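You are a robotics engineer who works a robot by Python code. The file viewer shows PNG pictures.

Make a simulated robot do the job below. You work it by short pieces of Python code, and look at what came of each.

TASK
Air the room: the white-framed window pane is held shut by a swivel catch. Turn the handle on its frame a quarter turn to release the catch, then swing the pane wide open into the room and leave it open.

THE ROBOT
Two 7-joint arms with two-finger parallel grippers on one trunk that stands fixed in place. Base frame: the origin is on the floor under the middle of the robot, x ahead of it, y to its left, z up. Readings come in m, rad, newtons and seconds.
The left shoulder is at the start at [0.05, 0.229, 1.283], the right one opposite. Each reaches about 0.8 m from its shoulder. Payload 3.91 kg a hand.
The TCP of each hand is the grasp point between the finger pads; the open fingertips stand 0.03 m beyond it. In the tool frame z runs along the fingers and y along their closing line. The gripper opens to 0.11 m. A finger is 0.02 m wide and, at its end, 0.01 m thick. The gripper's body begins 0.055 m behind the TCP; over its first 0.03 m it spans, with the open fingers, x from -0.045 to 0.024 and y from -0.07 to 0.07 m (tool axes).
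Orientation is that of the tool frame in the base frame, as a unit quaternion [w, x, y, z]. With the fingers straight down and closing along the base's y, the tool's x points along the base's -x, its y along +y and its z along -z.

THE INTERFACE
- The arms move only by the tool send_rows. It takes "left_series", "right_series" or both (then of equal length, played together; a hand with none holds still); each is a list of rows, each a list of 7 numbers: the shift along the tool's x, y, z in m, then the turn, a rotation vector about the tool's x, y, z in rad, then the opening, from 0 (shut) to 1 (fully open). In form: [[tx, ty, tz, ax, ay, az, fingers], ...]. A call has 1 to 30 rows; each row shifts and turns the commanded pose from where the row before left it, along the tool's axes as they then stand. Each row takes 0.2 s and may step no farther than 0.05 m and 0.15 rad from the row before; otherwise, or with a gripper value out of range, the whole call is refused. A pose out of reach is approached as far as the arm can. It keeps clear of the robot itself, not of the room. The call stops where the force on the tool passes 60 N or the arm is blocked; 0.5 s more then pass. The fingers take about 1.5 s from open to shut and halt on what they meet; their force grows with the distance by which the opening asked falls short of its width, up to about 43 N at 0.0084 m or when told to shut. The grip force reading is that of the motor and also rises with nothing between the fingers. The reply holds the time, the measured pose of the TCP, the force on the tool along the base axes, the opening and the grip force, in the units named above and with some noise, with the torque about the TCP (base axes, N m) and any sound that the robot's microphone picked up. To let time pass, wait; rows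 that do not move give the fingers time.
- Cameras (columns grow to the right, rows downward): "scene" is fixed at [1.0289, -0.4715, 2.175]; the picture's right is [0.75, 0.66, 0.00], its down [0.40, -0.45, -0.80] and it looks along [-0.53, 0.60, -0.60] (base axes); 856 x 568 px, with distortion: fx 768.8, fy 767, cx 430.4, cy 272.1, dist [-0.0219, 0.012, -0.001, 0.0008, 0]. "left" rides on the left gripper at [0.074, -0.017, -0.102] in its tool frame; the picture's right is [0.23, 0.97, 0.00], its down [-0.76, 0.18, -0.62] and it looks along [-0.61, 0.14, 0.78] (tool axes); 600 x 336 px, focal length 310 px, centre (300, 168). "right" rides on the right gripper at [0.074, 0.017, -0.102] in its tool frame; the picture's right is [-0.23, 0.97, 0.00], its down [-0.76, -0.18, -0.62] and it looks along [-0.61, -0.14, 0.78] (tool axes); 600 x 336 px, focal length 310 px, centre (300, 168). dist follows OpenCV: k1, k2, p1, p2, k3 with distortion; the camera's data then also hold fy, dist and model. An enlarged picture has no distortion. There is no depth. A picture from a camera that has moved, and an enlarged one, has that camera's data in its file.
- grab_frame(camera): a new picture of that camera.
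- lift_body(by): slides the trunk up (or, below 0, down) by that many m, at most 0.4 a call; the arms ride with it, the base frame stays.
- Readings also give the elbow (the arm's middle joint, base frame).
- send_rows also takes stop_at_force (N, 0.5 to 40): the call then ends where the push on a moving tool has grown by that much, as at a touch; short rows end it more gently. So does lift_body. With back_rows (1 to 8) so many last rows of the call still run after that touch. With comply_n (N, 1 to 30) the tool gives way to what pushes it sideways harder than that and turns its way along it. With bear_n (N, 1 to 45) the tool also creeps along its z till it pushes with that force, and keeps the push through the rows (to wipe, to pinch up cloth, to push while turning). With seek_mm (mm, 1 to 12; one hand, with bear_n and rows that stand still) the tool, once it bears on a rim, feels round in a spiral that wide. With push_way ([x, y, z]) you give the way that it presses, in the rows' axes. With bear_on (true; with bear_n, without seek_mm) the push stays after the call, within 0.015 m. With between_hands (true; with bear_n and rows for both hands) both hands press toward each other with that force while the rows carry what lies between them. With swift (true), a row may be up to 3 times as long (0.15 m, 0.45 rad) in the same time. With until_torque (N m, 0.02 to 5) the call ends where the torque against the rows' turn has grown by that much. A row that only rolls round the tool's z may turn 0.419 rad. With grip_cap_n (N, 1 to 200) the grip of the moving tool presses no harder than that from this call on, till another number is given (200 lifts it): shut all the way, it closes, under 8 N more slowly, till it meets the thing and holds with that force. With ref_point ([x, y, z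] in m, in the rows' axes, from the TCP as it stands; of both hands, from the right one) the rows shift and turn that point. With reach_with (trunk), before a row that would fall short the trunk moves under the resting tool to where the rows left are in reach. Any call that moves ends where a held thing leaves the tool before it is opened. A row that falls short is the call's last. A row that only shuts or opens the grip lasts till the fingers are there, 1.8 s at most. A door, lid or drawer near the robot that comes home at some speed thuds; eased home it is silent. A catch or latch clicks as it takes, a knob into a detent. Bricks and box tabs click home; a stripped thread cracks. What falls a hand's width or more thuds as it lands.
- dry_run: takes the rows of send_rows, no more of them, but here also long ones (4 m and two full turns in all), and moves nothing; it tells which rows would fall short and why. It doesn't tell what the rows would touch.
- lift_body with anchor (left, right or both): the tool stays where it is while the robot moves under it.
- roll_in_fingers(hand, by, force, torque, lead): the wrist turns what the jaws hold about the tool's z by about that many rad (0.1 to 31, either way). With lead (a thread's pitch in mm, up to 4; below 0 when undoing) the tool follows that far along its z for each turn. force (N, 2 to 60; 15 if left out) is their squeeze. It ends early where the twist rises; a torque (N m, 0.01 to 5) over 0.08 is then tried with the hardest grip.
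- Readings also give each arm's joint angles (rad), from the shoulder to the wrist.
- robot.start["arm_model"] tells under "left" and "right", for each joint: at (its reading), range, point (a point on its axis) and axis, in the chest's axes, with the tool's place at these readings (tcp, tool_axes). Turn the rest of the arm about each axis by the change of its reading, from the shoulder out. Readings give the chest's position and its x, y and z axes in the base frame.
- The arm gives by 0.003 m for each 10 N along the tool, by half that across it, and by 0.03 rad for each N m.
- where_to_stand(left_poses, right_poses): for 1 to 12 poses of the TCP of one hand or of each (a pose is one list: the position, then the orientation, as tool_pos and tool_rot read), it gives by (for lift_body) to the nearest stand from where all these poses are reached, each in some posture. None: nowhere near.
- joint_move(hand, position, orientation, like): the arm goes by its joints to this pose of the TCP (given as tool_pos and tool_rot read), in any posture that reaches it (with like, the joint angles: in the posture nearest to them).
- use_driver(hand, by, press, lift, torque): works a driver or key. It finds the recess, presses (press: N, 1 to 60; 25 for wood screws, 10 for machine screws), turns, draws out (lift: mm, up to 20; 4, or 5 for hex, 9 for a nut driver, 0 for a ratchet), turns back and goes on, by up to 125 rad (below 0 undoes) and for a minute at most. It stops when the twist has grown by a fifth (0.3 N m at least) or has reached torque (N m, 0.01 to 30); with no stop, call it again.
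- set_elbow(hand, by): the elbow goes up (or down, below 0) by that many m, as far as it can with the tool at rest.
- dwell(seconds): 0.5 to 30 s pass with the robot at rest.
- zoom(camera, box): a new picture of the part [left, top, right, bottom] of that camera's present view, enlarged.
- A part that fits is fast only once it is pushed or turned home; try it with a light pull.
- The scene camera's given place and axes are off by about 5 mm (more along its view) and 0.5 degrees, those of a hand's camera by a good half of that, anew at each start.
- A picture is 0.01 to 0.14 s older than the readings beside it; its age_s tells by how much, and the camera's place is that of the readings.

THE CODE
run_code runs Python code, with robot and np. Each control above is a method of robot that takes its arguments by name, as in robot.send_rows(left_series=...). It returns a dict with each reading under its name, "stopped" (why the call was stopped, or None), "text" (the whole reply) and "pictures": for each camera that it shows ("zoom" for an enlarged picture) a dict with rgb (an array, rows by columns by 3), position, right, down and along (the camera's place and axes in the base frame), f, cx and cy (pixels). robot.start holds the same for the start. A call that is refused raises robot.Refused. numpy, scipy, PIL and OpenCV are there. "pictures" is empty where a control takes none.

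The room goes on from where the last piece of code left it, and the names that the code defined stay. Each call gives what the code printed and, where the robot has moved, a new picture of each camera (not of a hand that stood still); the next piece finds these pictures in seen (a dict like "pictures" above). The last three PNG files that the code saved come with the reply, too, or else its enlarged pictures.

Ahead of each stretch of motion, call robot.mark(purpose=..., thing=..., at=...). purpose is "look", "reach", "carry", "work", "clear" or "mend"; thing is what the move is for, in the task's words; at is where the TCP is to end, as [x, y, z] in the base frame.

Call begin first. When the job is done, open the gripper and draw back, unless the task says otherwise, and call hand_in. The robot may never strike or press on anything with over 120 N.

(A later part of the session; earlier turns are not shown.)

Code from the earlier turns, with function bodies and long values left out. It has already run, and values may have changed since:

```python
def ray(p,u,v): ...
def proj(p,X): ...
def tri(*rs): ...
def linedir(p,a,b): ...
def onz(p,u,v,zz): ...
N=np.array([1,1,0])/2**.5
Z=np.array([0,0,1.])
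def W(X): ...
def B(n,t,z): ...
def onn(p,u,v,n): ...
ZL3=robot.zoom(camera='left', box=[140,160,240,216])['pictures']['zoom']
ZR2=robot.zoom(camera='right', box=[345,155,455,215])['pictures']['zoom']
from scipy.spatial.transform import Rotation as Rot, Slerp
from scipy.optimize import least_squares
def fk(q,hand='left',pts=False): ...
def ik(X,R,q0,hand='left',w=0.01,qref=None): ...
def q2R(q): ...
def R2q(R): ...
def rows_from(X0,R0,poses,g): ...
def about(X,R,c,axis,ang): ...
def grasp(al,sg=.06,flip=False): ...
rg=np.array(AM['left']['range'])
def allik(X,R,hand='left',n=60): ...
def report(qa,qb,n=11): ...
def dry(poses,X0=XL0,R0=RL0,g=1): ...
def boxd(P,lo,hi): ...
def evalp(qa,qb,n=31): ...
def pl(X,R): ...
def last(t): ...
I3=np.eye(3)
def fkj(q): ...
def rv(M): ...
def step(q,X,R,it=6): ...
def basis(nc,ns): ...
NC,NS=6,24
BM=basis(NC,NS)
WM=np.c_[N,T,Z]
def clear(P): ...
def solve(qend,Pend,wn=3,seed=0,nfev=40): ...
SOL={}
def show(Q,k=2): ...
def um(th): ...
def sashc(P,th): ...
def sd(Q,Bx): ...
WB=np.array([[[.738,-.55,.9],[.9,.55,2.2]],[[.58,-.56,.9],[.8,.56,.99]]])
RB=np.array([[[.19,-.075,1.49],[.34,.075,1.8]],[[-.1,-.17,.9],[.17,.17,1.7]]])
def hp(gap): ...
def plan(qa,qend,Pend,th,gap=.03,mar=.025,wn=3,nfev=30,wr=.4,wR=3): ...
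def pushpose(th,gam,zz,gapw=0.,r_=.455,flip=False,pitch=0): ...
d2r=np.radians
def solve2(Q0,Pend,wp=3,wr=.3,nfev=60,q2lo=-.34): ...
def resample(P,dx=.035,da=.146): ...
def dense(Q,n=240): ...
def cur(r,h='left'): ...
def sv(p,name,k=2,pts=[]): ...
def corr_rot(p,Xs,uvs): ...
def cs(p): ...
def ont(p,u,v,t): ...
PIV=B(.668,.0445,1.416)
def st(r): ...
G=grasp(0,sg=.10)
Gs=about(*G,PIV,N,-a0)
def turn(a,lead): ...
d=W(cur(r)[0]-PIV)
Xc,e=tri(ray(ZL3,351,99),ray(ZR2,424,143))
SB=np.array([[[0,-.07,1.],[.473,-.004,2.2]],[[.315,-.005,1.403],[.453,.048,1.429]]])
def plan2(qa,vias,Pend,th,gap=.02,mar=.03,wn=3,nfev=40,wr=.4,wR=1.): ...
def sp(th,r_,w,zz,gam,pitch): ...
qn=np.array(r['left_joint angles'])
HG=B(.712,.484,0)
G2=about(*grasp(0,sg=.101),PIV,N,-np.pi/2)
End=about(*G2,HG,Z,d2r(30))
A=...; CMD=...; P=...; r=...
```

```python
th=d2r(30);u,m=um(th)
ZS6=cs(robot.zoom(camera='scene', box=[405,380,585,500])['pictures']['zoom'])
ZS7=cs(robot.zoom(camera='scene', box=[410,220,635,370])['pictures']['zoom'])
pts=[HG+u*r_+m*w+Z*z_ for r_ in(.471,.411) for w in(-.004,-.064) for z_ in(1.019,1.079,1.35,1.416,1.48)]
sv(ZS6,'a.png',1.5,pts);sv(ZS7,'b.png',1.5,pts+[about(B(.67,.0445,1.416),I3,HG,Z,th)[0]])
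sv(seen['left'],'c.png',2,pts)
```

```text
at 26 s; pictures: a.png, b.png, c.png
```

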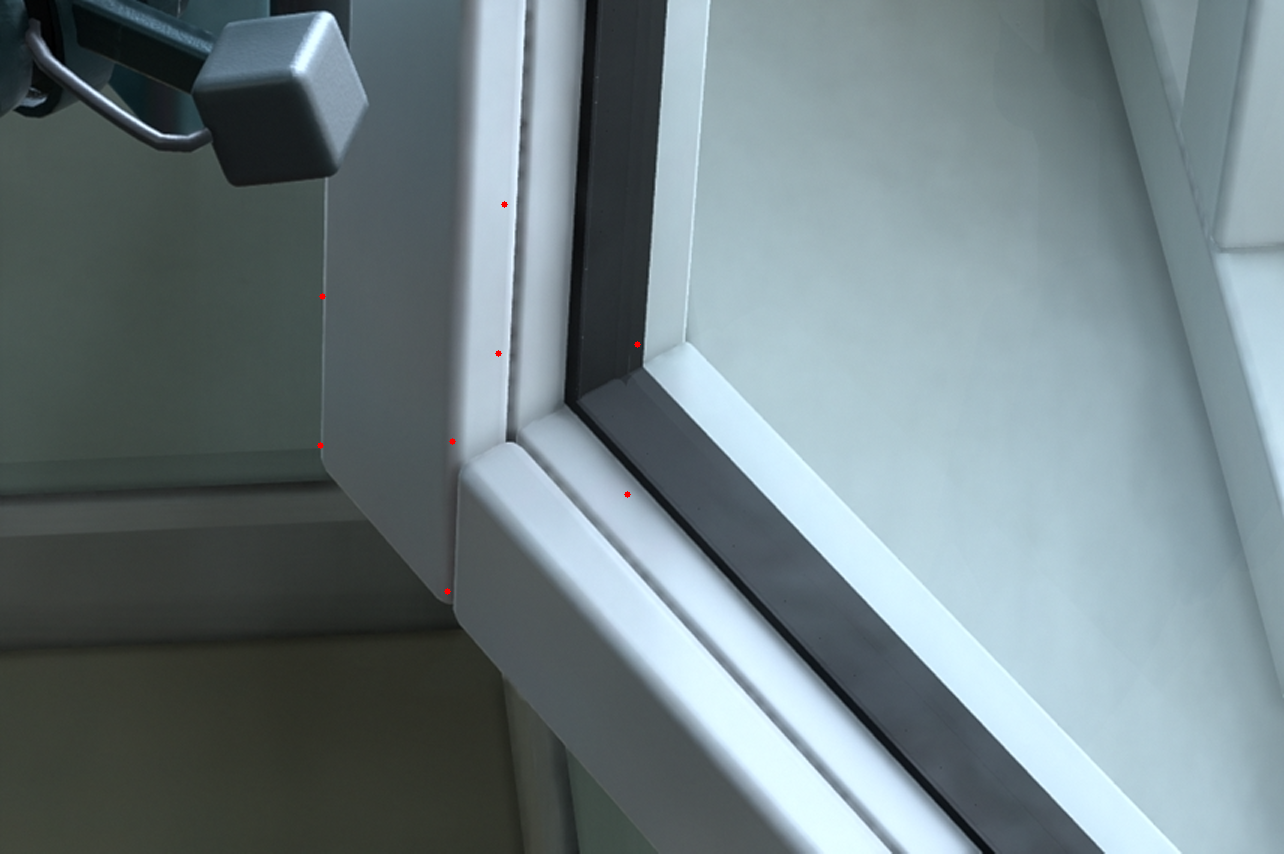

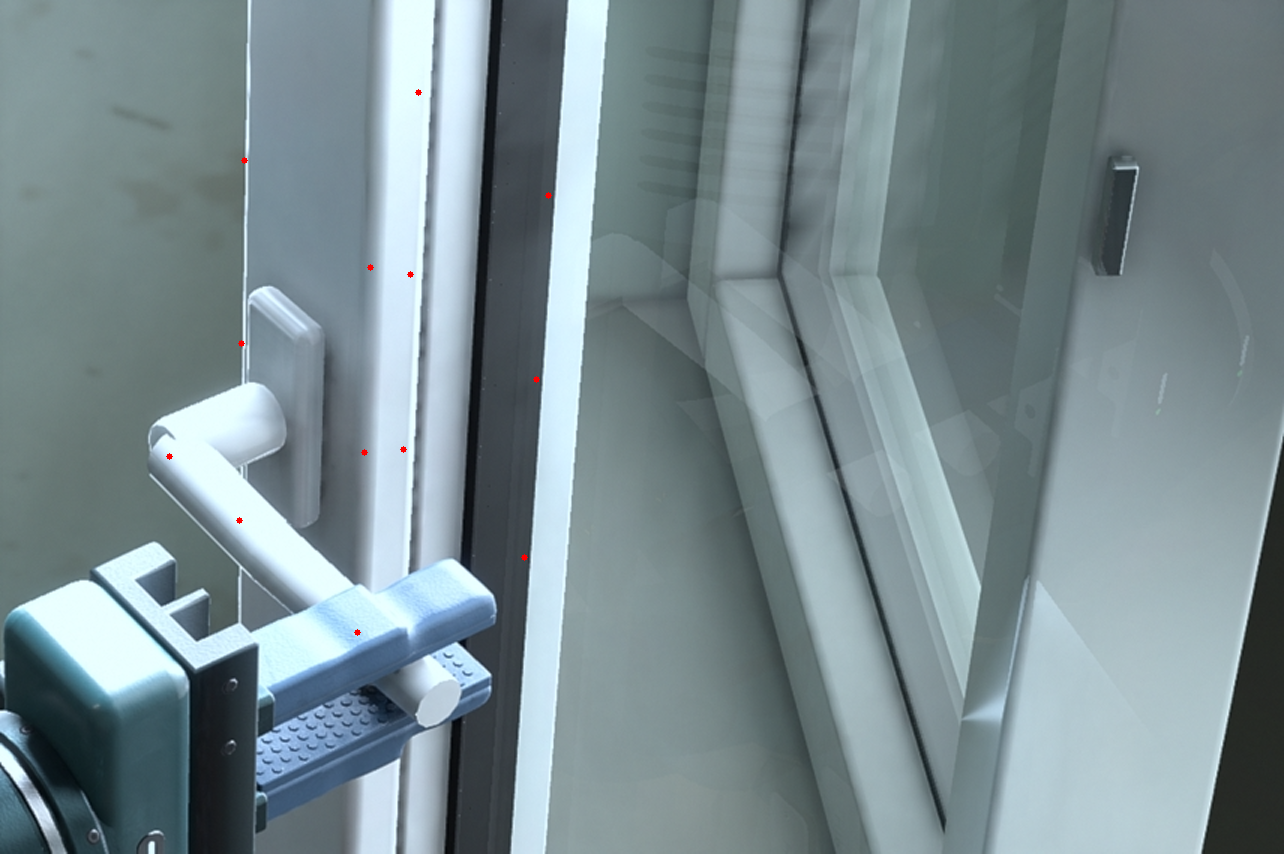

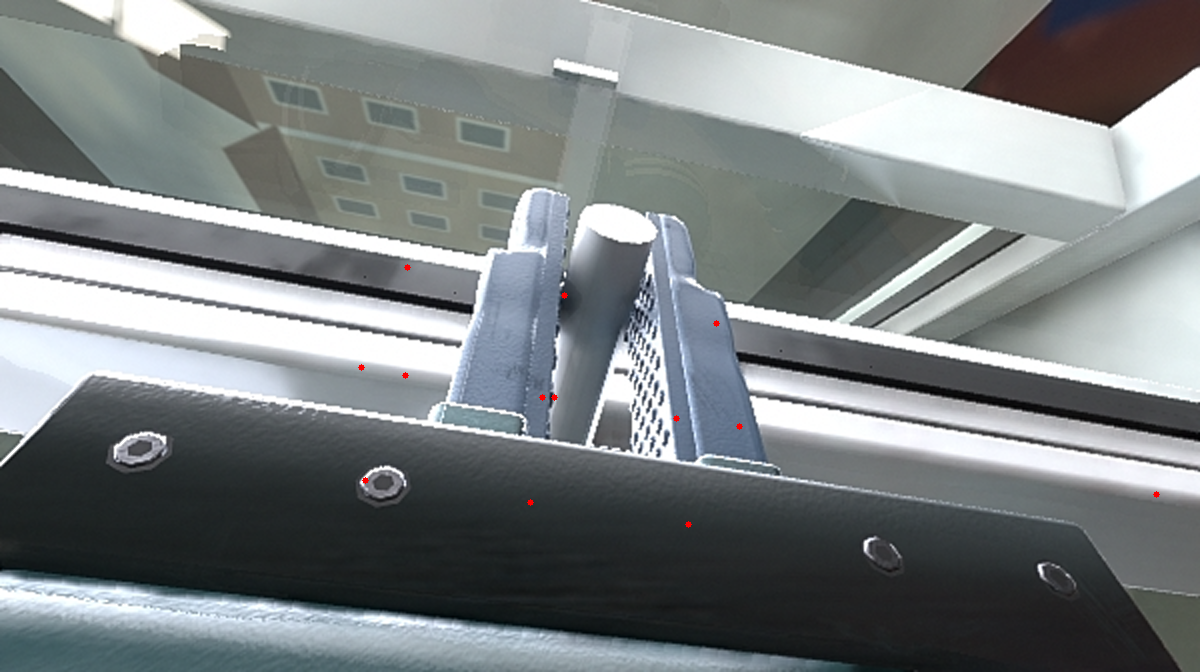

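```python
SB=np.array([[[0,-.082,1.],[.472,-.004,2.2]],[[.315,-.005,1.403],[.453,.050,1.429]]])
TIPC=np.array([.01,.006,.03])
def cp(th,r_,w,zz,gam,pitch):
    u,m=um(th); R=pushpose(th,gam,zz,pitch=pitch)[1]; return HG+u*r_+m*w+Z*zz-R@TIPC,R
qn=np.array(r['left_joint angles'])
Pr=sp(th,.40,.075,1.416,d2r(-72),0.05)
q=qn.copy()
for p in resample([CMD,Pr]): q=step(q,*p)[0]
qr=q.copy()
def plan3(qa,Qi,Pend,th,gap=.03,mar=.028,wn=3,nfev=60,wr=.4,wR=1.):
    H=hp(gap)
    x0=np.linalg.lstsq(BM[:,1:],Qi-BM[:,:1]*qa,rcond=None)[0]
    lo=np.tile(rg[:,0]+.03,NC-1);hi=np.tile(rg[:,1]-.08,NC-1)
    def ev(x):
        Q=BM@np.vstack([qa,x.reshape(-1,7)]); F=[fkj(q) for q in Q]
        X=np.array([f[0] for f in F]); dR=np.array([rv(F[i+1][1]@F[i][1].T) for i in range(NS)])
        nv=np.linalg.svd(np.array([f[3] for f in F]))[2][:,-1]
        for i in range(1,NS+1):
            if nv[i]@nv[i-1]<0: nv[i]*=-1
        nul=((nv[1:]+nv[:-1])/2*np.diff(Q,axis=0)).sum(1)
        cl=[]
        for f in F:
            p=f[0]+H@f[1].T; w=f[2][5:6]
            cl.append([sd(sashc(p,th),SB).min()-mar,sd(sashc(w,th),SB)[0]-.06-mar,sd(p@WM,WB).min()-.04,sd(w@WM,WB)[0]-.1,sd(p,RB).min()-.03,sd(w,RB)[0]-.08])
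        return Q,F,X,dR,nul,np.array(cl)
    def f(x):
        Q,F,X,dR,nul,cl=ev(x)
        return np.r_[np.diff(X,axis=0).ravel()*3,dR.ravel()*wr,np.diff(Q,axis=0).ravel()*.1,wn*nul,10*np.minimum(cl[1:],0).ravel(),
                     20*((X[-1]+F[-1][1]@TIPC)-(Pend[0]+Pend[1]@TIPC))*[1,1,.2],wR*rv(F[-1][1]@Pend[1].T)]
    s=least_squares(f,np.clip(x0.ravel(),lo+1e-4,hi-1e-4),bounds=(lo,hi),max_nfev=nfev,x_scale=.05)
    Q,F,X,dR,nul,cl=ev(s.x)
    print('cost %.3f len %.3f rot %.2f null %.2f'%(s.cost,np.linalg.norm(np.diff(X,axis=0),axis=1).sum(),np.linalg.norm(dR,axis=1).sum(),nul.sum()),cl.min(0))
    return Q
Q=SOL[30]
for zz in (1.45,1.41,1.37,1.345):
    Q=plan3(qr,Q,cp(th,.445,-.118,zz,d2r(22),d2r(15)),th,nfev=30)
show(Q,2); QR=Q
PR=resample([CMD,Pr]+dense(Q)[6:]); print(len(PR))
def gam(a): return np.interp(a,[28,45,60,75,88],[28,55,70,76,78])
PU=[cp(d2r(a),.428,-.08,1.35,d2r(gam(a)),d2r(15)) for a in (30,40,50,60,70,80,90)]
print(dry(PR[1::2]+PU,*CMD,g=.3))
q=Q[-1].copy()
for p in PU:
    q,e1,e2,PP_=step(q,*p,it=12); H=p[0]+hp(.02)@p[1].T; print(q,round(e1,3),round(e2,3),W(p[0]),W(PP_[5]),round(sd(H,RB).min(),3),round(sd(PP_[5:6],RB)[0],3))
```

```text
cost 0.057 len 0.388 rot 2.01 null -0.02 [-0.003  0.063  0.064  0.074 -0.012 -0.   ]
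cost 0.059 len 0.411 rot 2.01 null -0.03 [-0.003  0.064  0.064  0.074 -0.012 -0.   ]
cost 0.063 len 0.439 rot 2.02 null -0.03 [-0.003  0.065  0.064  0.075 -0.012 -0.   ]
cost 0.067 len 0.459 rot 2.03 null -0.04 [-0.003  0.066  0.064  0.074 -0.012 -0.001]
[ 0.906 -0.389 -0.529  1.972 -1.581 -1.723  1.785] tcp [0.418 0.181 1.414] z [ 0.98 -0.21  0.05] x [0.21 0.98 0.  ] wr [0.23 0.22 1.4 ]
[ 0.804 -0.295 -0.655  2.156 -1.679 -1.706  1.724] tcp [0.393 0.136 1.403] z [ 0.95 -0.25  0.17] x [0.25 0.97 0.01] wr [0.21 0.18 1.37]
[ 0.794 -0.244 -0.633  2.277 -1.689 -1.678  1.658] tcp [0.398 0.096 1.407] z [ 0.94 -0.29  0.19] x [0.29 0.96 0.04] wr [0.22 0.15 1.37]
[ 0.846 -0.219 -0.514  2.35  -1.616 -1.642  1.593] tcp [0.42  0.06  1.421] z [ 0.93 -0.31  0.17] x [0.3  0.95 0.08] wr [0.24 0.12 1.39]
[ 0.929 -0.202 -0.345  2.392 -1.466 -1.603  1.537] tcp [0.45 0.03 1.44] z [ 0.94 -0.3   0.14] x [0.28 0.95 0.13] wr [0.27 0.09 1.41]
[ 1.016 -0.178 -0.166  2.416 -1.246 -1.565  1.491] tcp [0.482 0.008 1.46 ] z [ 0.96 -0.23  0.15] x [0.2  0.96 0.19] wr [0.3  0.05 1.43]
[ 1.092 -0.149  0.018  2.428 -0.963 -1.537  1.45 ] tcp [ 0.512 -0.005  1.478] z [ 0.98 -0.11  0.17] x [0.06 0.97 0.24] wr [0.33 0.02 1.44]
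[ 1.141 -0.12   0.213  2.433 -0.625 -1.529  1.404] tcp [ 0.54  -0.01   1.488] z [0.97 0.06 0.22] x [-0.13  0.95  0.28] wr [ 0.36 -0.02  1.45]
[ 1.151 -0.095  0.423  2.433 -0.24  -1.55   1.345] tcp [ 0.562 -0.009  1.484] z [0.93 0.27 0.27] x [-0.34  0.9   0.28] wr [ 0.39 -0.06  1.43]
[ 1.115 -0.077  0.648  2.426  0.177 -1.607  1.265] tcp [ 0.573 -0.004  1.46 ] z [0.82 0.48 0.31] x [-0.56  0.79  0.25] wr [ 0.42 -0.1   1.4 ]
[ 1.057 -0.05   0.858  2.376  0.588 -1.7    1.169] tcp [0.576 0.002 1.426] z [0.66 0.68 0.32] x [-0.74  0.64  0.18] wr [ 0.45 -0.13  1.36]
[ 1.007  0.004  1.02   2.242  0.946 -1.824  1.062] tcp [0.58  0.006 1.387] z [0.45 0.84 0.31] x [-0.89  0.44  0.09] wr [ 0.5  -0.15  1.33]
[ 0.996  0.102  1.098  1.979  1.206 -1.977  0.951] tcp [0.596 0.008 1.353] z [0.17 0.95 0.27] x [-0.98  0.18  0.  ] wr [ 0.56 -0.17  1.3 ]
21
every row is in reach
[ 0.98   0.07   1.031  1.914  1.311 -2.007  0.985] 0.0 0.0 [0.578 0.043 1.348] [ 0.582 -0.141  1.299] 0.241 0.369
[ 0.914 -0.069  0.955  2.104  1.379 -2.007  1.107] 0.0 0.0 [0.512 0.076 1.348] [ 0.534 -0.106  1.299] 0.182 0.313
[ 0.854 -0.26   0.84   2.276  1.305 -1.983  1.135] 0.0 0.0 [0.451 0.119 1.348] [ 0.483 -0.061  1.299] 0.128 0.25
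[ 0.688 -0.396  0.57   2.396  1.144 -1.808  1.103] 0.0 0.0 [0.397 0.172 1.348] [ 0.428 -0.008  1.299] 0.084 0.188
[ 0.461 -0.394  0.122  2.46   0.83  -1.447  1.119] 0.0 0.0 [0.349 0.233 1.348] [0.362 0.05  1.299] 0.076 0.131
[ 0.374 -0.401 -0.256  2.374  0.421 -1.136  1.201] 0.0 0.0 [0.313 0.3   1.348] [0.302 0.117 1.299] 0.092 0.126
[ 0.427 -0.401 -0.512  2.155 -0.034 -0.887  1.474] 0.0 0.0 [0.287 0.372 1.348] [0.249 0.193 1.299] 0.101 0.142
at 26 s; pictures: scene
```

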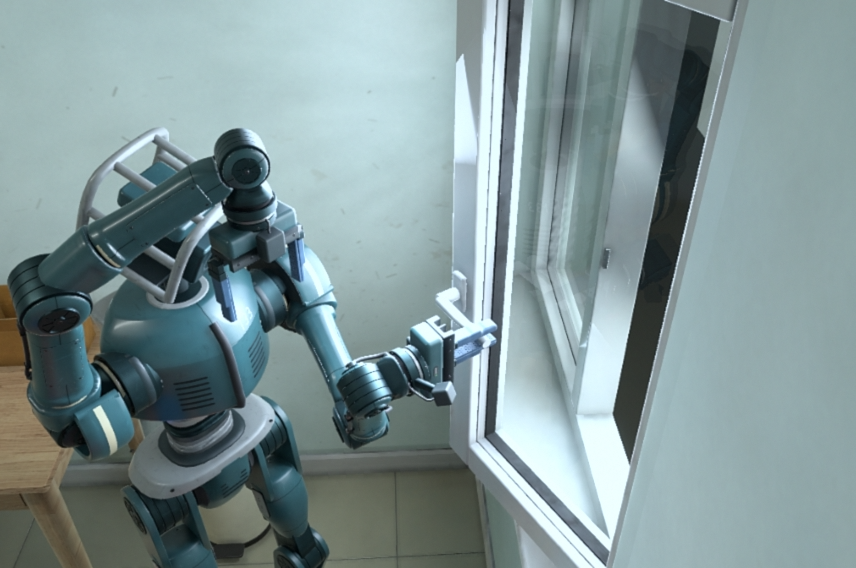

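```python
def plan4(qa,Qi,Pend,th,gap=.03,mar=.028,wn=3,nfev=60,wr=.35,wR=1.,wz=2):
    H=hp(gap)
    x0=np.linalg.lstsq(BM[:,1:],Qi-BM[:,:1]*qa,rcond=None)[0]
    lo=np.tile(rg[:,0]+.03,NC-1);hi=np.tile(rg[:,1]-.03,NC-1)
    def ev(x):
        Q=BM@np.vstack([qa,x.reshape(-1,7)]); F=[fkj(q) for q in Q]
        X=np.array([f[0] for f in F]); dR=np.array([rv(F[i+1][1]@F[i][1].T) for i in range(NS)])
        nv=np.linalg.svd(np.array([f[3] for f in F]))[2][:,-1]
        for i in range(1,NS+1):
            if nv[i]@nv[i-1]<0: nv[i]*=-1
        nul=((nv[1:]+nv[:-1])/2*np.diff(Q,axis=0)).sum(1)
        cl=[]
        for f in F:
            p=f[0]+H@f[1].T; w=f[2][5:6]
            cl.append([sd(sashc(p,th),SB).min()-mar,sd(sashc(w,th),SB)[0]-.06-mar,sd(p@WM,WB).min()-.04,sd(w@WM,WB)[0]-.1,sd(p,RB).min()-.03,sd(w,RB)[0]-.08])
        return Q,F,X,dR,nul,np.array(cl)
    def f(x):
        Q,F,X,dR,nul,cl=ev(x)
        return np.r_[(np.diff(X,axis=0)*[1,1,wz]).ravel()*3,dR.ravel()*wr,np.diff(Q,axis=0).ravel()*.1,wn*nul,10*np.minimum(cl[1:],0).ravel(),
                     20*((X[-1]+F[-1][1]@TIPC)-(Pend[0]+Pend[1]@TIPC))*[1,1,.3],wR*rv(F[-1][1]@Pend[1].T)]
    s=least_squares(f,np.clip(x0.ravel(),lo+1e-4,hi-1e-4),bounds=(lo,hi),max_nfev=nfev,x_scale=.05)
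    Q,F,X,dR,nul,cl=ev(s.x)
    print('cost %.3f len %.3f rot %.2f null %.2f'%(s.cost,np.linalg.norm(np.diff(X,axis=0),axis=1).sum(),np.linalg.norm(dR,axis=1).sum(),nul.sum()),cl.min(0))
    return Q
Q=plan4(qr,QR,cp(th,.445,-.118,1.35,d2r(22),d2r(22)),th,wz=2.2,nfev=80); show(Q,2); QR2=Q
PR=resample([CMD,Pr]+dense(Q)[6:]); print(len(PR))
PU=[cp(d2r(a),.428,-.08,1.35,d2r(gam(a)),d2r(22)) for a in (30,40,50,60,70,80,90)]
print(dry(PR[1::2]+PU,*CMD,g=.3)); print(dry(PR,*CMD,g=.3))
for p in PR:
    H=p[0]+hp(.04)@p[1].T; print(sashc(np.array([p[0]+.03*p[1][:,2]]),th)[0],round(sd(sashc(H,th),SB).min(),3),round(sd(H,RB).min(),3))
```

```text
cost 0.081 len 0.400 rot 2.18 null -0.05 [-0.007  0.068  0.061  0.071 -0.012 -0.004]
[ 0.906 -0.389 -0.529  1.972 -1.581 -1.723  1.785] tcp [0.418 0.181 1.414] z [ 0.98 -0.21  0.05] x [0.21 0.98 0.  ] wr [0.23 0.22 1.4 ]
[ 0.818 -0.302 -0.646  2.129 -1.687 -1.714  1.753] tcp [0.394 0.14  1.404] z [ 0.95 -0.27  0.16] x [0.26 0.96 0.03] wr [0.21 0.19 1.37]
[ 0.801 -0.254 -0.631  2.25  -1.705 -1.695  1.712] tcp [0.398 0.1   1.405] z [ 0.94 -0.31  0.17] x [0.29 0.95 0.08] wr [0.22 0.16 1.37]
[ 0.835 -0.23  -0.52   2.339 -1.643 -1.671  1.67 ] tcp [0.419 0.062 1.413] z [ 0.93 -0.33  0.13] x [0.31 0.94 0.14] wr [0.24 0.12 1.39]
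[ 0.9   -0.217 -0.355  2.401 -1.504 -1.65   1.63 ] tcp [0.449 0.029 1.422] z [ 0.95 -0.31  0.08] x [0.29 0.93 0.22] wr [0.27 0.09 1.41]
[ 0.976 -0.205 -0.167  2.441 -1.295 -1.635  1.595] tcp [0.481 0.006 1.431] z [ 0.97 -0.24  0.04] x [0.22 0.93 0.29] wr [0.3  0.05 1.42]
[ 1.047 -0.191  0.034  2.463 -1.023 -1.631  1.558] tcp [ 0.514 -0.007  1.438] z [ 0.99 -0.11  0.03] x [0.09 0.93 0.36] wr [0.32 0.01 1.43]
[ 1.1   -0.176  0.247  2.47  -0.693 -1.639  1.507] tcp [ 0.544 -0.01   1.441] z [1.   0.08 0.05] x [-0.09  0.91  0.42] wr [ 0.35 -0.02  1.43]
[ 1.119 -0.16   0.47   2.468 -0.313 -1.66   1.434] tcp [ 0.566 -0.006  1.436] z [0.95 0.29 0.1 ] x [-0.3   0.85  0.43] wr [ 0.39 -0.06  1.42]
[ 1.098 -0.141  0.696  2.453  0.106 -1.697  1.331] tcp [ 0.578 -0.     1.421] z [0.85 0.5  0.18] x [-0.52  0.76  0.39] wr [ 0.42 -0.09  1.39]
[ 1.059 -0.109  0.904  2.391  0.529 -1.757  1.203] tcp [0.58  0.006 1.4  ] z [0.69 0.68 0.25] x [-0.73  0.62  0.29] wr [ 0.45 -0.12  1.35]
[ 1.03  -0.05   1.067  2.243  0.912 -1.846  1.059] tcp [0.584 0.008 1.377] z [0.46 0.83 0.32] x [-0.89  0.43  0.15] wr [ 0.5  -0.15  1.32]
[ 1.042  0.047  1.158  1.968  1.216 -1.97   0.909] tcp [0.597 0.008 1.357] z [0.16 0.92 0.36] x [-0.99  0.17  0.  ] wr [ 0.57 -0.17  1.29]
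21
left hand would fall short: row 17 (row 17: the arm would meet the robot's body; short by 0.067 m and 0.122 rad; another posture of the arm reaches the last pose; with reach_with the robot looks for a place from which the rows are in reach)
every row is in reach
[0.361 0.036 1.416] 0.019 0.054
[0.384 0.059 1.416] 0.02 0.02
[0.411 0.077 1.414] 0.03 0.021
[0.445 0.076 1.41 ] 0.031 0.032
[0.476 0.059 1.409] 0.027 0.036
[0.498 0.032 1.413] 0.036 0.044
[0.512 0.001 1.419] 0.025 0.046
[ 0.52  -0.031  1.425] 0.031 0.067
[ 0.522 -0.064  1.431] 0.025 0.101
[ 0.515 -0.095  1.437] 0.024 0.129
[ 0.503 -0.117  1.441] 0.027 0.15
[ 0.49  -0.131  1.442] 0.022 0.168
[ 0.478 -0.139  1.44 ] 0.023 0.175
[ 0.468 -0.142  1.434] 0.026 0.176
[ 0.46  -0.14   1.425] 0.027 0.175
[ 0.455 -0.136  1.415] 0.027 0.176
[ 0.451 -0.132  1.404] 0.027 0.18
[ 0.449 -0.128  1.394] 0.027 0.19
[ 0.447 -0.126  1.384] 0.029 0.206
[ 0.446 -0.126  1.375] 0.03 0.228
[ 0.443 -0.128  1.368] 0.033 0.25
at 26 s; pictures: scene
```

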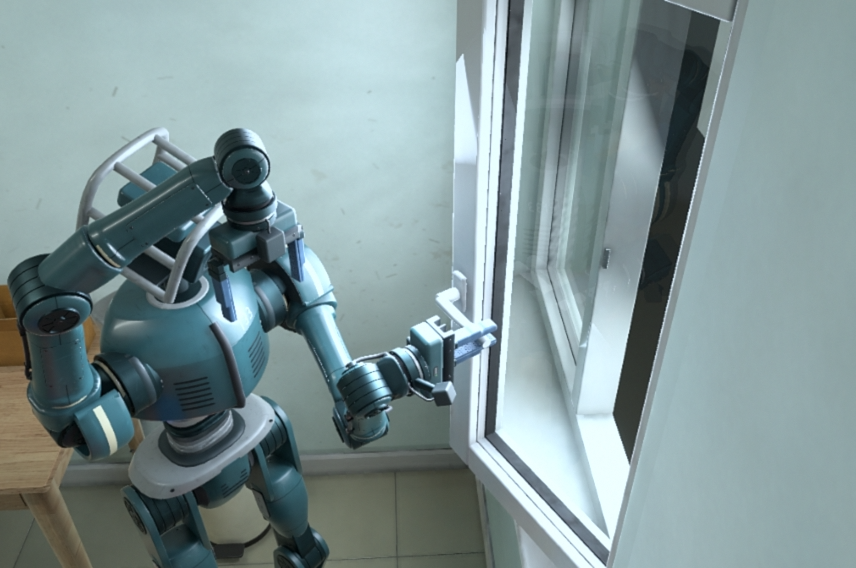

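```python
PR=resample([CMD,Pr]+dense(QR2)[6:],.03,.14)
def pit(a): return np.interp(a,[30,55,80],[22,18,12])
PU=[cp(d2r(a),.428,-.08,1.36,d2r(gam(a)),d2r(pit(a))) for a in (30,40,50,60,70,80,90)]
d1=dry(PR+PU,*CMD,g=.3) if len(PR)<=23 else dry(PR[1::2]+PU,*CMD,g=.3); print(len(PR),d1)
if 'every row' in d1:
    g=[.4]+list(np.interp(np.arange(len(PR)),[5,16],[.4,.02]))
    robot.mark(purpose='reach',thing='window pane, back of its frame',at=[float(v) for v in PU[0][0]])
    r=robot.send_rows(left_series=rows_from(*CMD,[CMD]+PR,g)); print(r['text']); st(r)
    if r['stopped'] is None: CMD=PR[-1]
    print(W(CMD[0]))
```

```text
23 every row is in reach
time: 32.5
left_tool_pos: [0.4264, 0.4153, 1.3576]
left_tool_rot: [-0.38, 0.259, -0.5, 0.734]
left_wrist_force: [-0.4, -0.6, 0.3]
left_wrist_torque: [0.01, 0.01, 0.01]
left_finger_gap: 0.0023
left_gripper_force: 0.1
left_joint angles: [0.834, 0.159, 1.014, 1.97, 1.389, -1.735, 0.977]
left_elbow: [0.2831, 0.2958, 1.0865]
right_tool_pos: [0.2891, 0.0013, 1.5283]
right_tool_rot: [0.0, 0.0, 1.0, 0.0]
right_wrist_force: [-0.4, -0.1, 0.1]
right_wrist_torque: [0.03, 0.04, -0.01]
right_finger_gap: 0.1098
right_gripper_force: 0.1
right_joint angles: [2.798, 0.063, -1.859, 1.056, -0.386, 2.012, -2.051]
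right_elbow: [0.1617, -0.2274, 1.5744]
left joints allow a turn about the tool's z of: [4.014, -2.094]
trunk travel left (down, up): [-0.502, 0.001]
chest position: [-0.0009, -0.0, 1.2811]
chest axes: [[1.0, 0.0, 0.0], [0.0, 1.0, -0.0001], [0.0, 0.0001, 1.0]]
pos [0.595 0.008 1.358] rot [-87.433 -49.246 -77.813] F [-0.707  0.141  0.3  ] M [ 0.014 -0.     0.01 ]
[0.597 0.008 1.357]
at 32 s; pictures: scene, left
```

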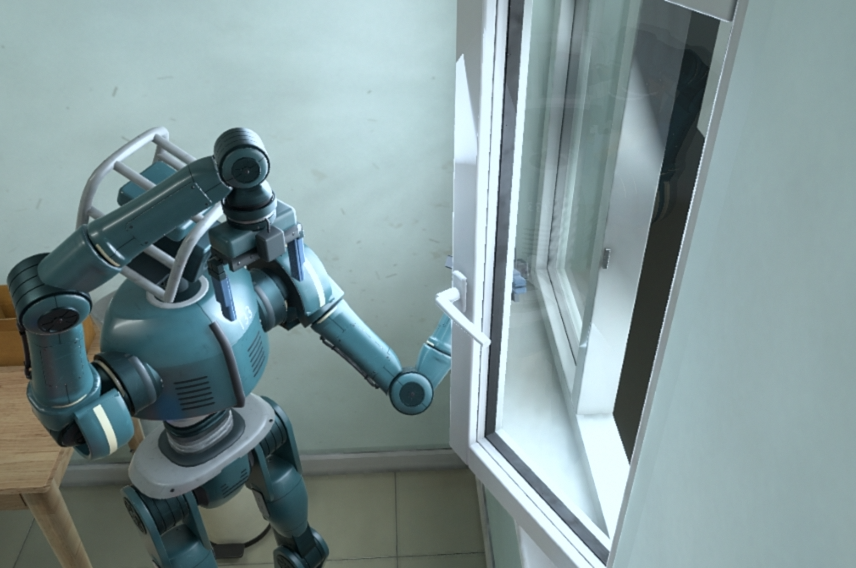

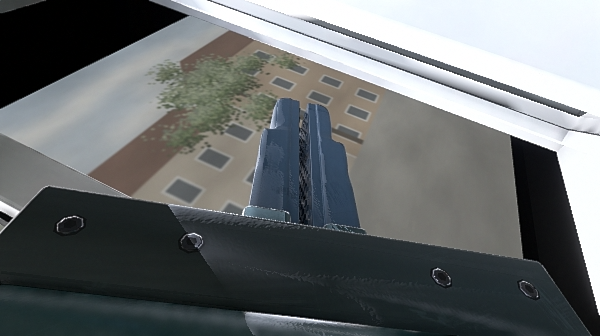

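```python
L5=seen['left']
ZL8=robot.zoom(camera='left', box=[200,0,600,224])['pictures']['zoom']
pts=[HG+u*r_+m*w+Z*z_ for r_,w in((.445,-.08),(.41,-.08),(.47,-.08)) for z_ in(1.25,1.3,1.35,1.4,1.45,1.5)]
sv(ZL8,'a.png',2,pts); sv(L5,'b.png',2,pts)
print(sashc(np.array([L5['position']]),th))
print([proj(ZL8,HG+u*r_+m*-.08+Z*1.35)*2 for r_ in (.47,.445,.41)])
```

```text
[[ 0.592 -0.103  1.337]]
[array([527.86,  60.93]), array([532.493, 101.145]), array([536.778, 138.336])]
at 32 s; pictures: a.png, b.png
```

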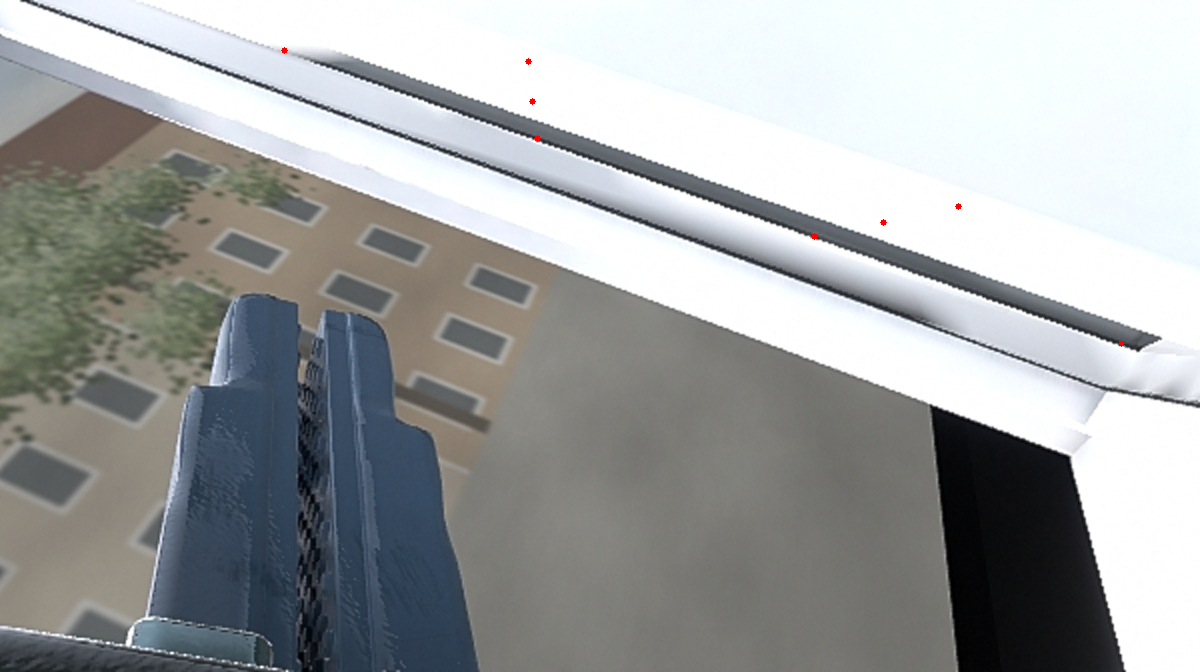

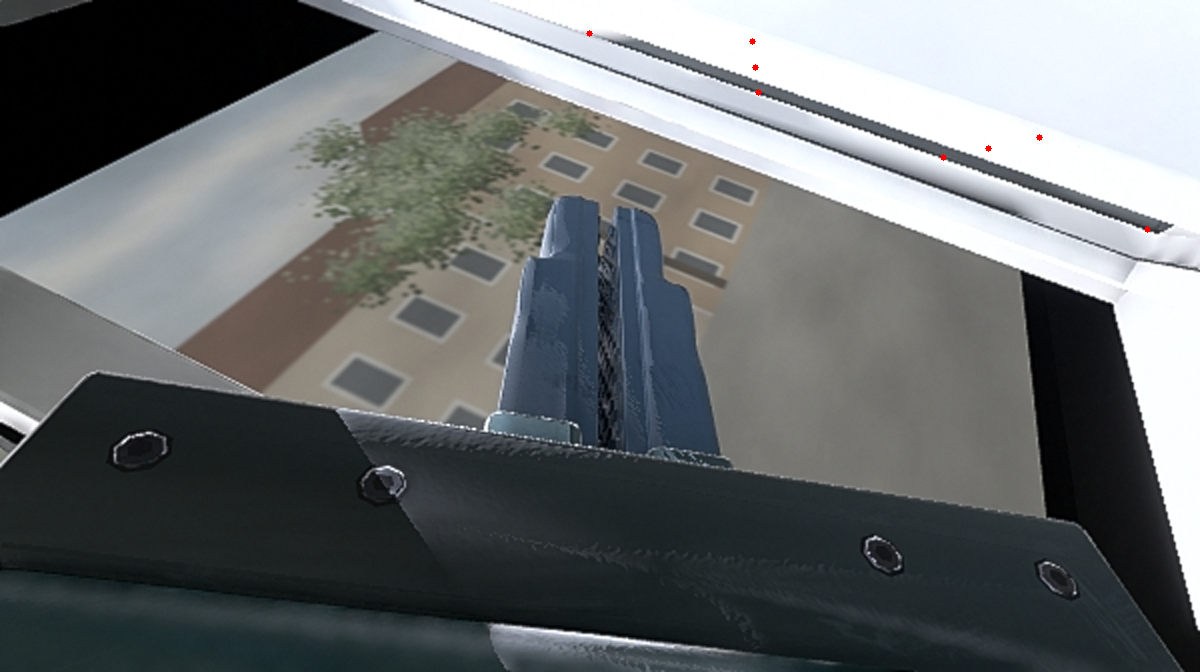

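```python
def pp(a,w=-.078): return cp(d2r(a),.44,w,1.36,d2r(gam(a)),d2r(pit(a)))
sl=Slerp([0,1],Rot.from_matrix([CMD[1],pp(30)[1]]))
P=[(CMD[0]+(pp(30)[0]-CMD[0])*s,sl(s).as_matrix()) for s in (.35,.65,.85,1)]
A1=[31.2,32.8,35,37.7,40.7,43.7,46.7,49.7,52.7,55.7,58.7,61.7,64.7,67.5,70,72,73.5,74.5]
A2=list(np.linspace(74.5,87,6)[1:])
P1=P+[pp(a) for a in A1]; P2=[pp(a) for a in A2]
d1=dry(P1+P2,*CMD,g=.02); print(d1)
if 'every row' in d1:
    robot.mark(purpose='work',thing='window pane',at=[float(v) for v in P2[-1][0]])
    r=robot.send_rows(left_series=rows_from(*CMD,P1,.02)); print(r['stopped']); st(r)
    if r['stopped'] is None:
        CMD=P1[-1]; print(W(CMD[0]))
        if np.linalg.norm(r['left_wrist_force'])<12 and np.linalg.norm(cur(r)[0]-CMD[0])<.008:
            r=robot.send_rows(left_series=rows_from(*CMD,P2,.02),stop_at_force=10)
            if r['stopped'] is None: CMD=P2[-1]
    print(r['text']); st(r); print(W(CMD[0]))
```

```text
every row is in reach
None
pos [0.32  0.261 1.359] rot [-78.478 -63.421 -79.71 ] F [-0.071 -0.071  0.6  ] M [-0.007 -0.007 -0.01 ]
[0.32  0.261 1.359]
time: 40.0
left_tool_pos: [0.4239, 0.0026, 1.3604]
left_tool_rot: [-0.322, 0.258, -0.574, 0.708]
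left_wrist_force: [-1.3, 4.6, -1.5]
left_wrist_torque: [0.04, 0.05, 0.0]
left_finger_gap: 0.0023
left_gripper_force: 0.3
left_joint angles: [0.546, -0.147, -0.393, 2.396, 0.311, -1.159, 1.592]
left_elbow: [0.2204, 0.1742, 1.0302]
right_tool_pos: [0.2865, 0.0014, 1.5279]
right_tool_rot: [0.001, 0.0, 1.0, 0.0]
right_wrist_force: [0.0, 0.0, -0.1]
right_wrist_torque: [0.03, -0.02, -0.01]
right_finger_gap: 0.1098
right_gripper_force: 0.1
right_joint angles: [2.798, 0.063, -1.859, 1.054, -0.386, 2.014, -2.051]
right_elbow: [0.1627, -0.2281, 1.5729]
left joints allow a turn about the tool's z of: [6.283, -0.175]
trunk travel left (down, up): [-0.502, 0.001]
chest position: [-0.0005, 0.0009, 1.2812]
chest axes: [[1.0, 0.0, 0.0006], [0.0, 1.0, -0.0008], [-0.0006, 0.0008, 1.0]]
stopped in row 3 (left hand): the force on the tool changed by as much as was asked; the commanded pose now lies on the row's line, as far along as the tool got
pos [0.302 0.298 1.36 ] rot [-79.229 -59.966 -75.504] F [ 2.333 -4.172 -1.5  ] M [ 0.064 -0.007  0.   ]
[0.32  0.261 1.359]
at 40 s; pictures: scene, left
```

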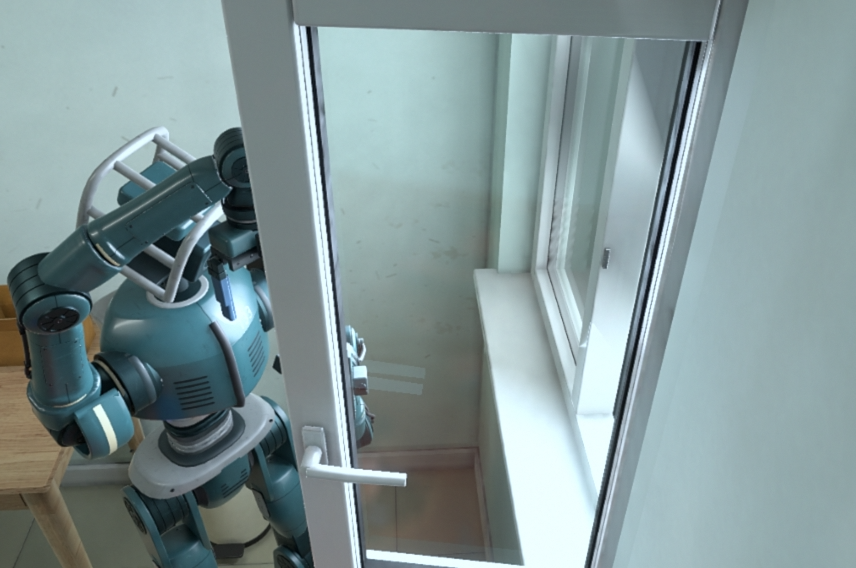

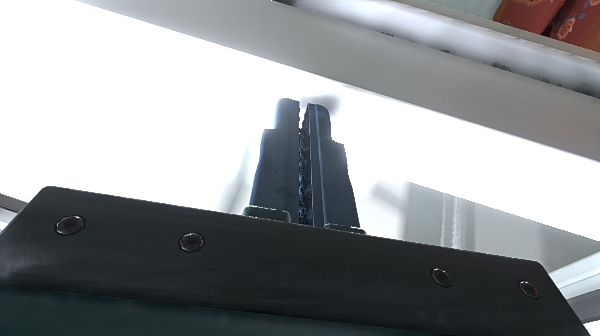

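```python
X,R=cur(r); tip=X+R@TIPC
for a in (78,79,80,81,82): print(a,sashc(tip[None],d2r(a)))
ZS8=cs(robot.zoom(camera='scene', box=[265,400,445,520])['pictures']['zoom'])
Sc=cs(seen['scene'])
print('top rail',linedir(Sc,(316,26),(700,41)),'bottom rail',linedir(Sc,(367,549),(520,562)))
pts=[about(B(.67,t_,1.416),I3,HG,Z,d2r(a))[0] for t_ in(.0445,.168) for a in(78,80,82)]
sv(ZS8,'a.png',1.5,pts)
RR=robot.grab_frame(camera='right')['pictures']['right']; sv(RR,'b.png',2)
```

```text
78 [[ 0.441 -0.065  1.361]]
79 [[ 0.44  -0.072  1.361]]
80 [[ 0.439 -0.08   1.361]]
81 [[ 0.438 -0.088  1.361]]
82 [[ 0.436 -0.095  1.361]]
top rail (array([-0.823, -0.569,  0.   ]), np.float64(-145.34680536729084)) bottom rail (array([-0.807, -0.591,  0.   ]), np.float64(-143.80190254897192))
at 40 s; pictures: a.png, b.png
```

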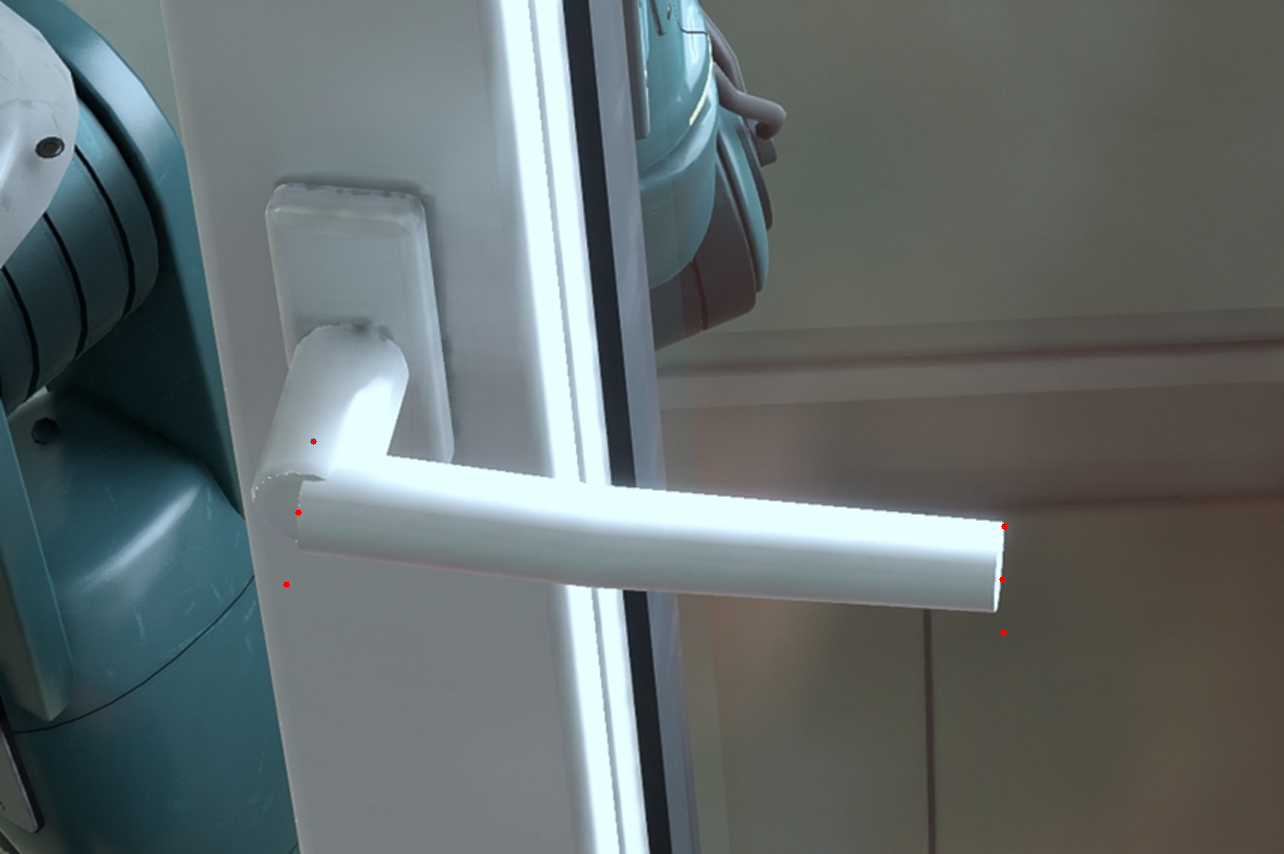

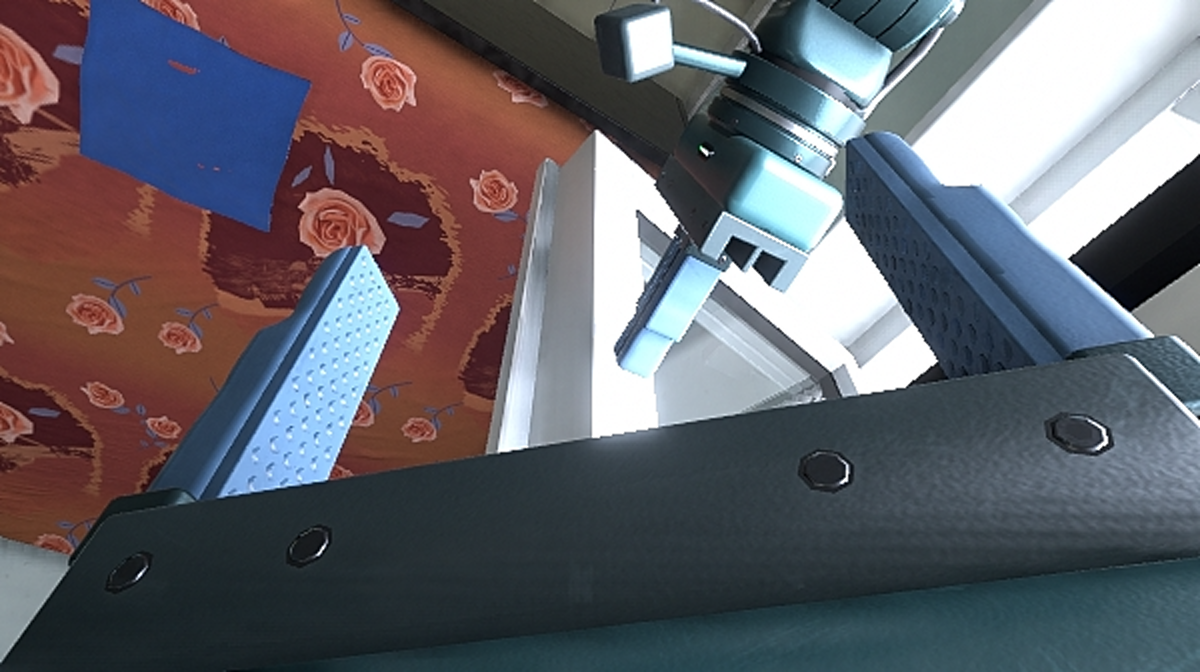

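```python
C0=cur(r)
P=[pp(a) for a in (82,84.5,87)]
d1=dry(P,*C0,g=.02); print(d1)
if 'every row' in d1:
    robot.mark(purpose='work',thing='window pane',at=[float(v) for v in P[-1][0]])
    r=robot.send_rows(left_series=rows_from(*C0,P,.02),stop_at_force=9); print(r['text']); st(r)
```

```text
every row is in reach
time: 41.0
left_tool_pos: [0.4235, 0.0022, 1.3599]
left_tool_rot: [-0.322, 0.258, -0.574, 0.708]
left_wrist_force: [-4.7, 5.0, -2.7]
left_wrist_torque: [0.08, 0.09, -0.02]
left_finger_gap: 0.0027
left_gripper_force: 0.4
left_joint angles: [0.543, -0.148, -0.394, 2.396, 0.309, -1.159, 1.59]
left_elbow: [0.2204, 0.1742, 1.0302]
right_tool_pos: [0.286, 0.0018, 1.5281]
right_tool_rot: [0.001, 0.0, 1.0, 0.0]
right_wrist_force: [-0.8, 1.2, 0.2]
right_wrist_torque: [0.01, 0.0, -0.02]
right_finger_gap: 0.1098
right_gripper_force: 0.1
right_joint angles: [2.798, 0.063, -1.859, 1.054, -0.386, 2.014, -2.051]
right_elbow: [0.1627, -0.2281, 1.5729]
left joints allow a turn about the tool's z of: [6.283, -0.349]
trunk travel left (down, up): [-0.502, 0.001]
chest position: [-0.0009, 0.0012, 1.2812]
chest axes: [[1.0, 0.0, 0.001], [0.0, 1.0, -0.0012], [-0.001, 0.0012, 1.0]]
stopped in row 1 (left hand): the force on the tool changed by as much as was asked; the commanded pose now lies on the row's line, as far along as the tool got
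pos [0.301 0.298 1.36 ] rot [-79.229 -59.966 -75.504] F [ 0.212 -6.859 -2.7  ] M [ 0.12  -0.007 -0.02 ]
at 41 s; pictures: scene
```

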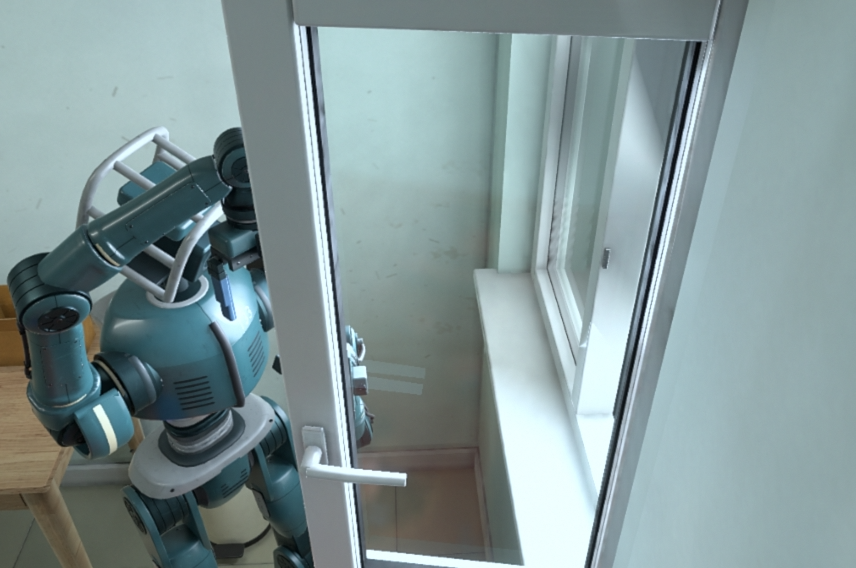

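```python
C0=cur(r)
D=B(.075,-.115,0)
P=[(C0[0]+D*s,C0[1]) for s in (.12,.32,.56,.78,.93,1)]
d1=dry(P,*C0,g=1); print(d1)
if 'every row' in d1:
    robot.mark(purpose='clear',thing='window pane',at=[float(v) for v in P[-1][0]])
    r=robot.send_rows(left_series=rows_from(*C0,P,[.02,.3,1,1,1,1])); print(r['text']); st(r)
    X,R=cur(r); print('left clearance',sd(sashc(X+hp(.11)@R.T,d2r(80)),SB).min())
    X,R=cur(r,'right'); print('right clearance',sd(sashc(X+hp(.11)@R.T,d2r(80)),SB).min())
```

```text
left hand would fall short: row 4, 5 (row 4: joint 4 at its end (1 is at the shoulder); short by 0.031 m and 0.0 rad; the last pose is in reach with the trunk moved by -0.05 m; with reach_with the robot looks for a place from which the rows are in reach)
at 41 s; pictures: scene
```

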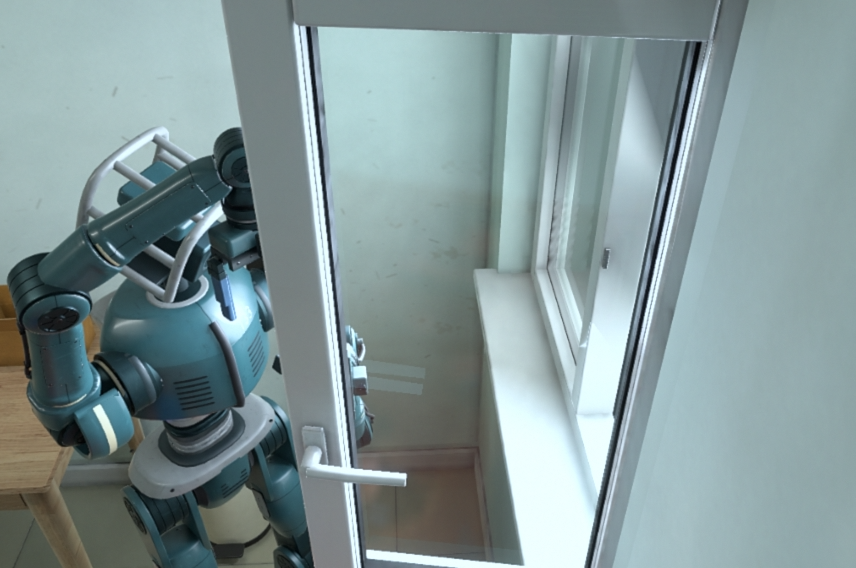

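```python
D=B(.13,-.125,0)
P=[(C0[0]+D*s,C0[1]) for s in (.1,.28,.5,.72,.9,1)]
d1=dry(P,*C0,g=1); print(d1)
if 'every row' in d1:
    robot.mark(purpose='clear',thing='window pane',at=[float(v) for v in P[-1][0]])
    r=robot.send_rows(left_series=rows_from(*C0,P,[.02,.3,1,1,1,1])); print(r['text']); st(r)
    X,R=cur(r); print('left clearance',sd(sashc(X+hp(.11)@R.T,d2r(80)),SB).min())
    X,R=cur(r,'right'); print('right clearance',sd(sashc(X+hp(.11)@R.T,d2r(80)),SB).min())
```

```text
every row is in reach
time: 42.7
left_tool_pos: [0.4285, 0.1804, 1.3583]
left_tool_rot: [-0.318, 0.256, -0.576, 0.708]
left_wrist_force: [-0.2, -1.4, 0.4]
left_wrist_torque: [0.02, 0.02, 0.02]
left_finger_gap: 0.1099
left_gripper_force: 0.0
left_joint angles: [0.511, 0.23, 0.232, 2.414, 1.087, -1.21, 1.447]
left_elbow: [0.2138, 0.305, 1.0277]
right_tool_pos: [0.2881, 0.0008, 1.527]
right_tool_rot: [0.0, 0.0, 1.0, 0.0]
right_wrist_force: [0.6, 0.1, 0.4]
right_wrist_torque: [0.0, 0.03, 0.05]
right_finger_gap: 0.1098
right_gripper_force: 0.0
right_joint angles: [2.798, 0.063, -1.859, 1.054, -0.386, 2.014, -2.051]
right_elbow: [0.1627, -0.2281, 1.5729]
left joints allow a turn about the tool's z of: [6.283, -1.745]
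trunk travel left (down, up): [-0.502, 0.001]
chest position: [0.0006, 0.0006, 1.2825]
chest axes: [[1.0, 0.0, 0.0], [0.0, 1.0, 0.0], [0.0, 0.0, 1.0]]
pos [0.431 0.175 1.358] rot [-78.919 -60.522 -75.711] F [-1.131  0.849  0.4  ] M [ 0.028 -0.     0.02 ]
left clearance 0.12880819472343108
right clearance 0.0833728193897842
at 43 s; pictures: scene, left
```

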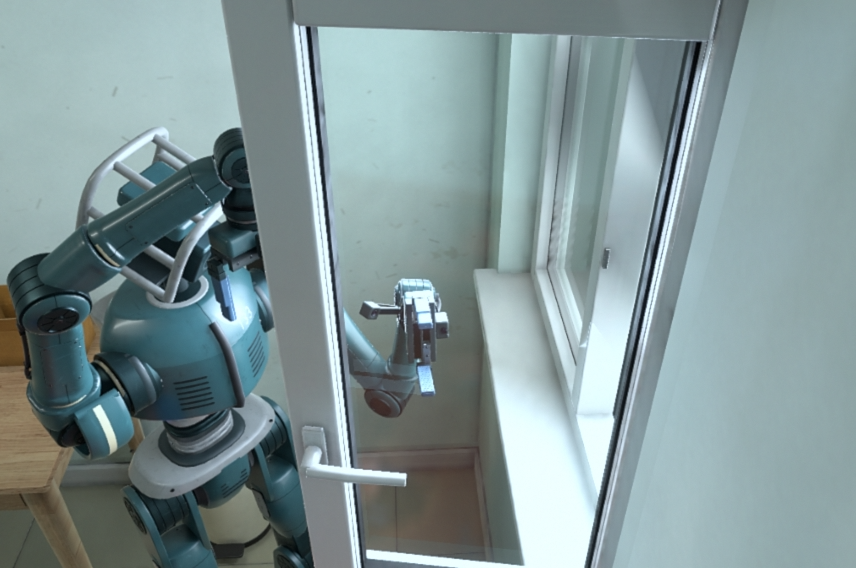

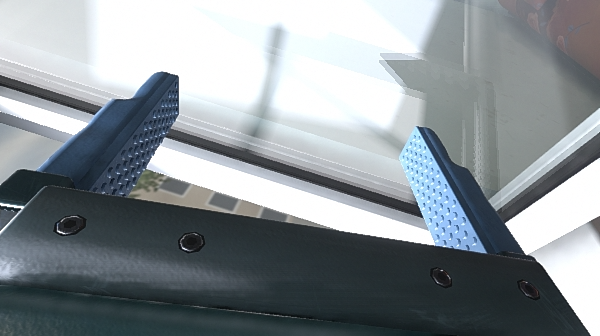

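Request:
hand_in()

```text
Handed in.
```

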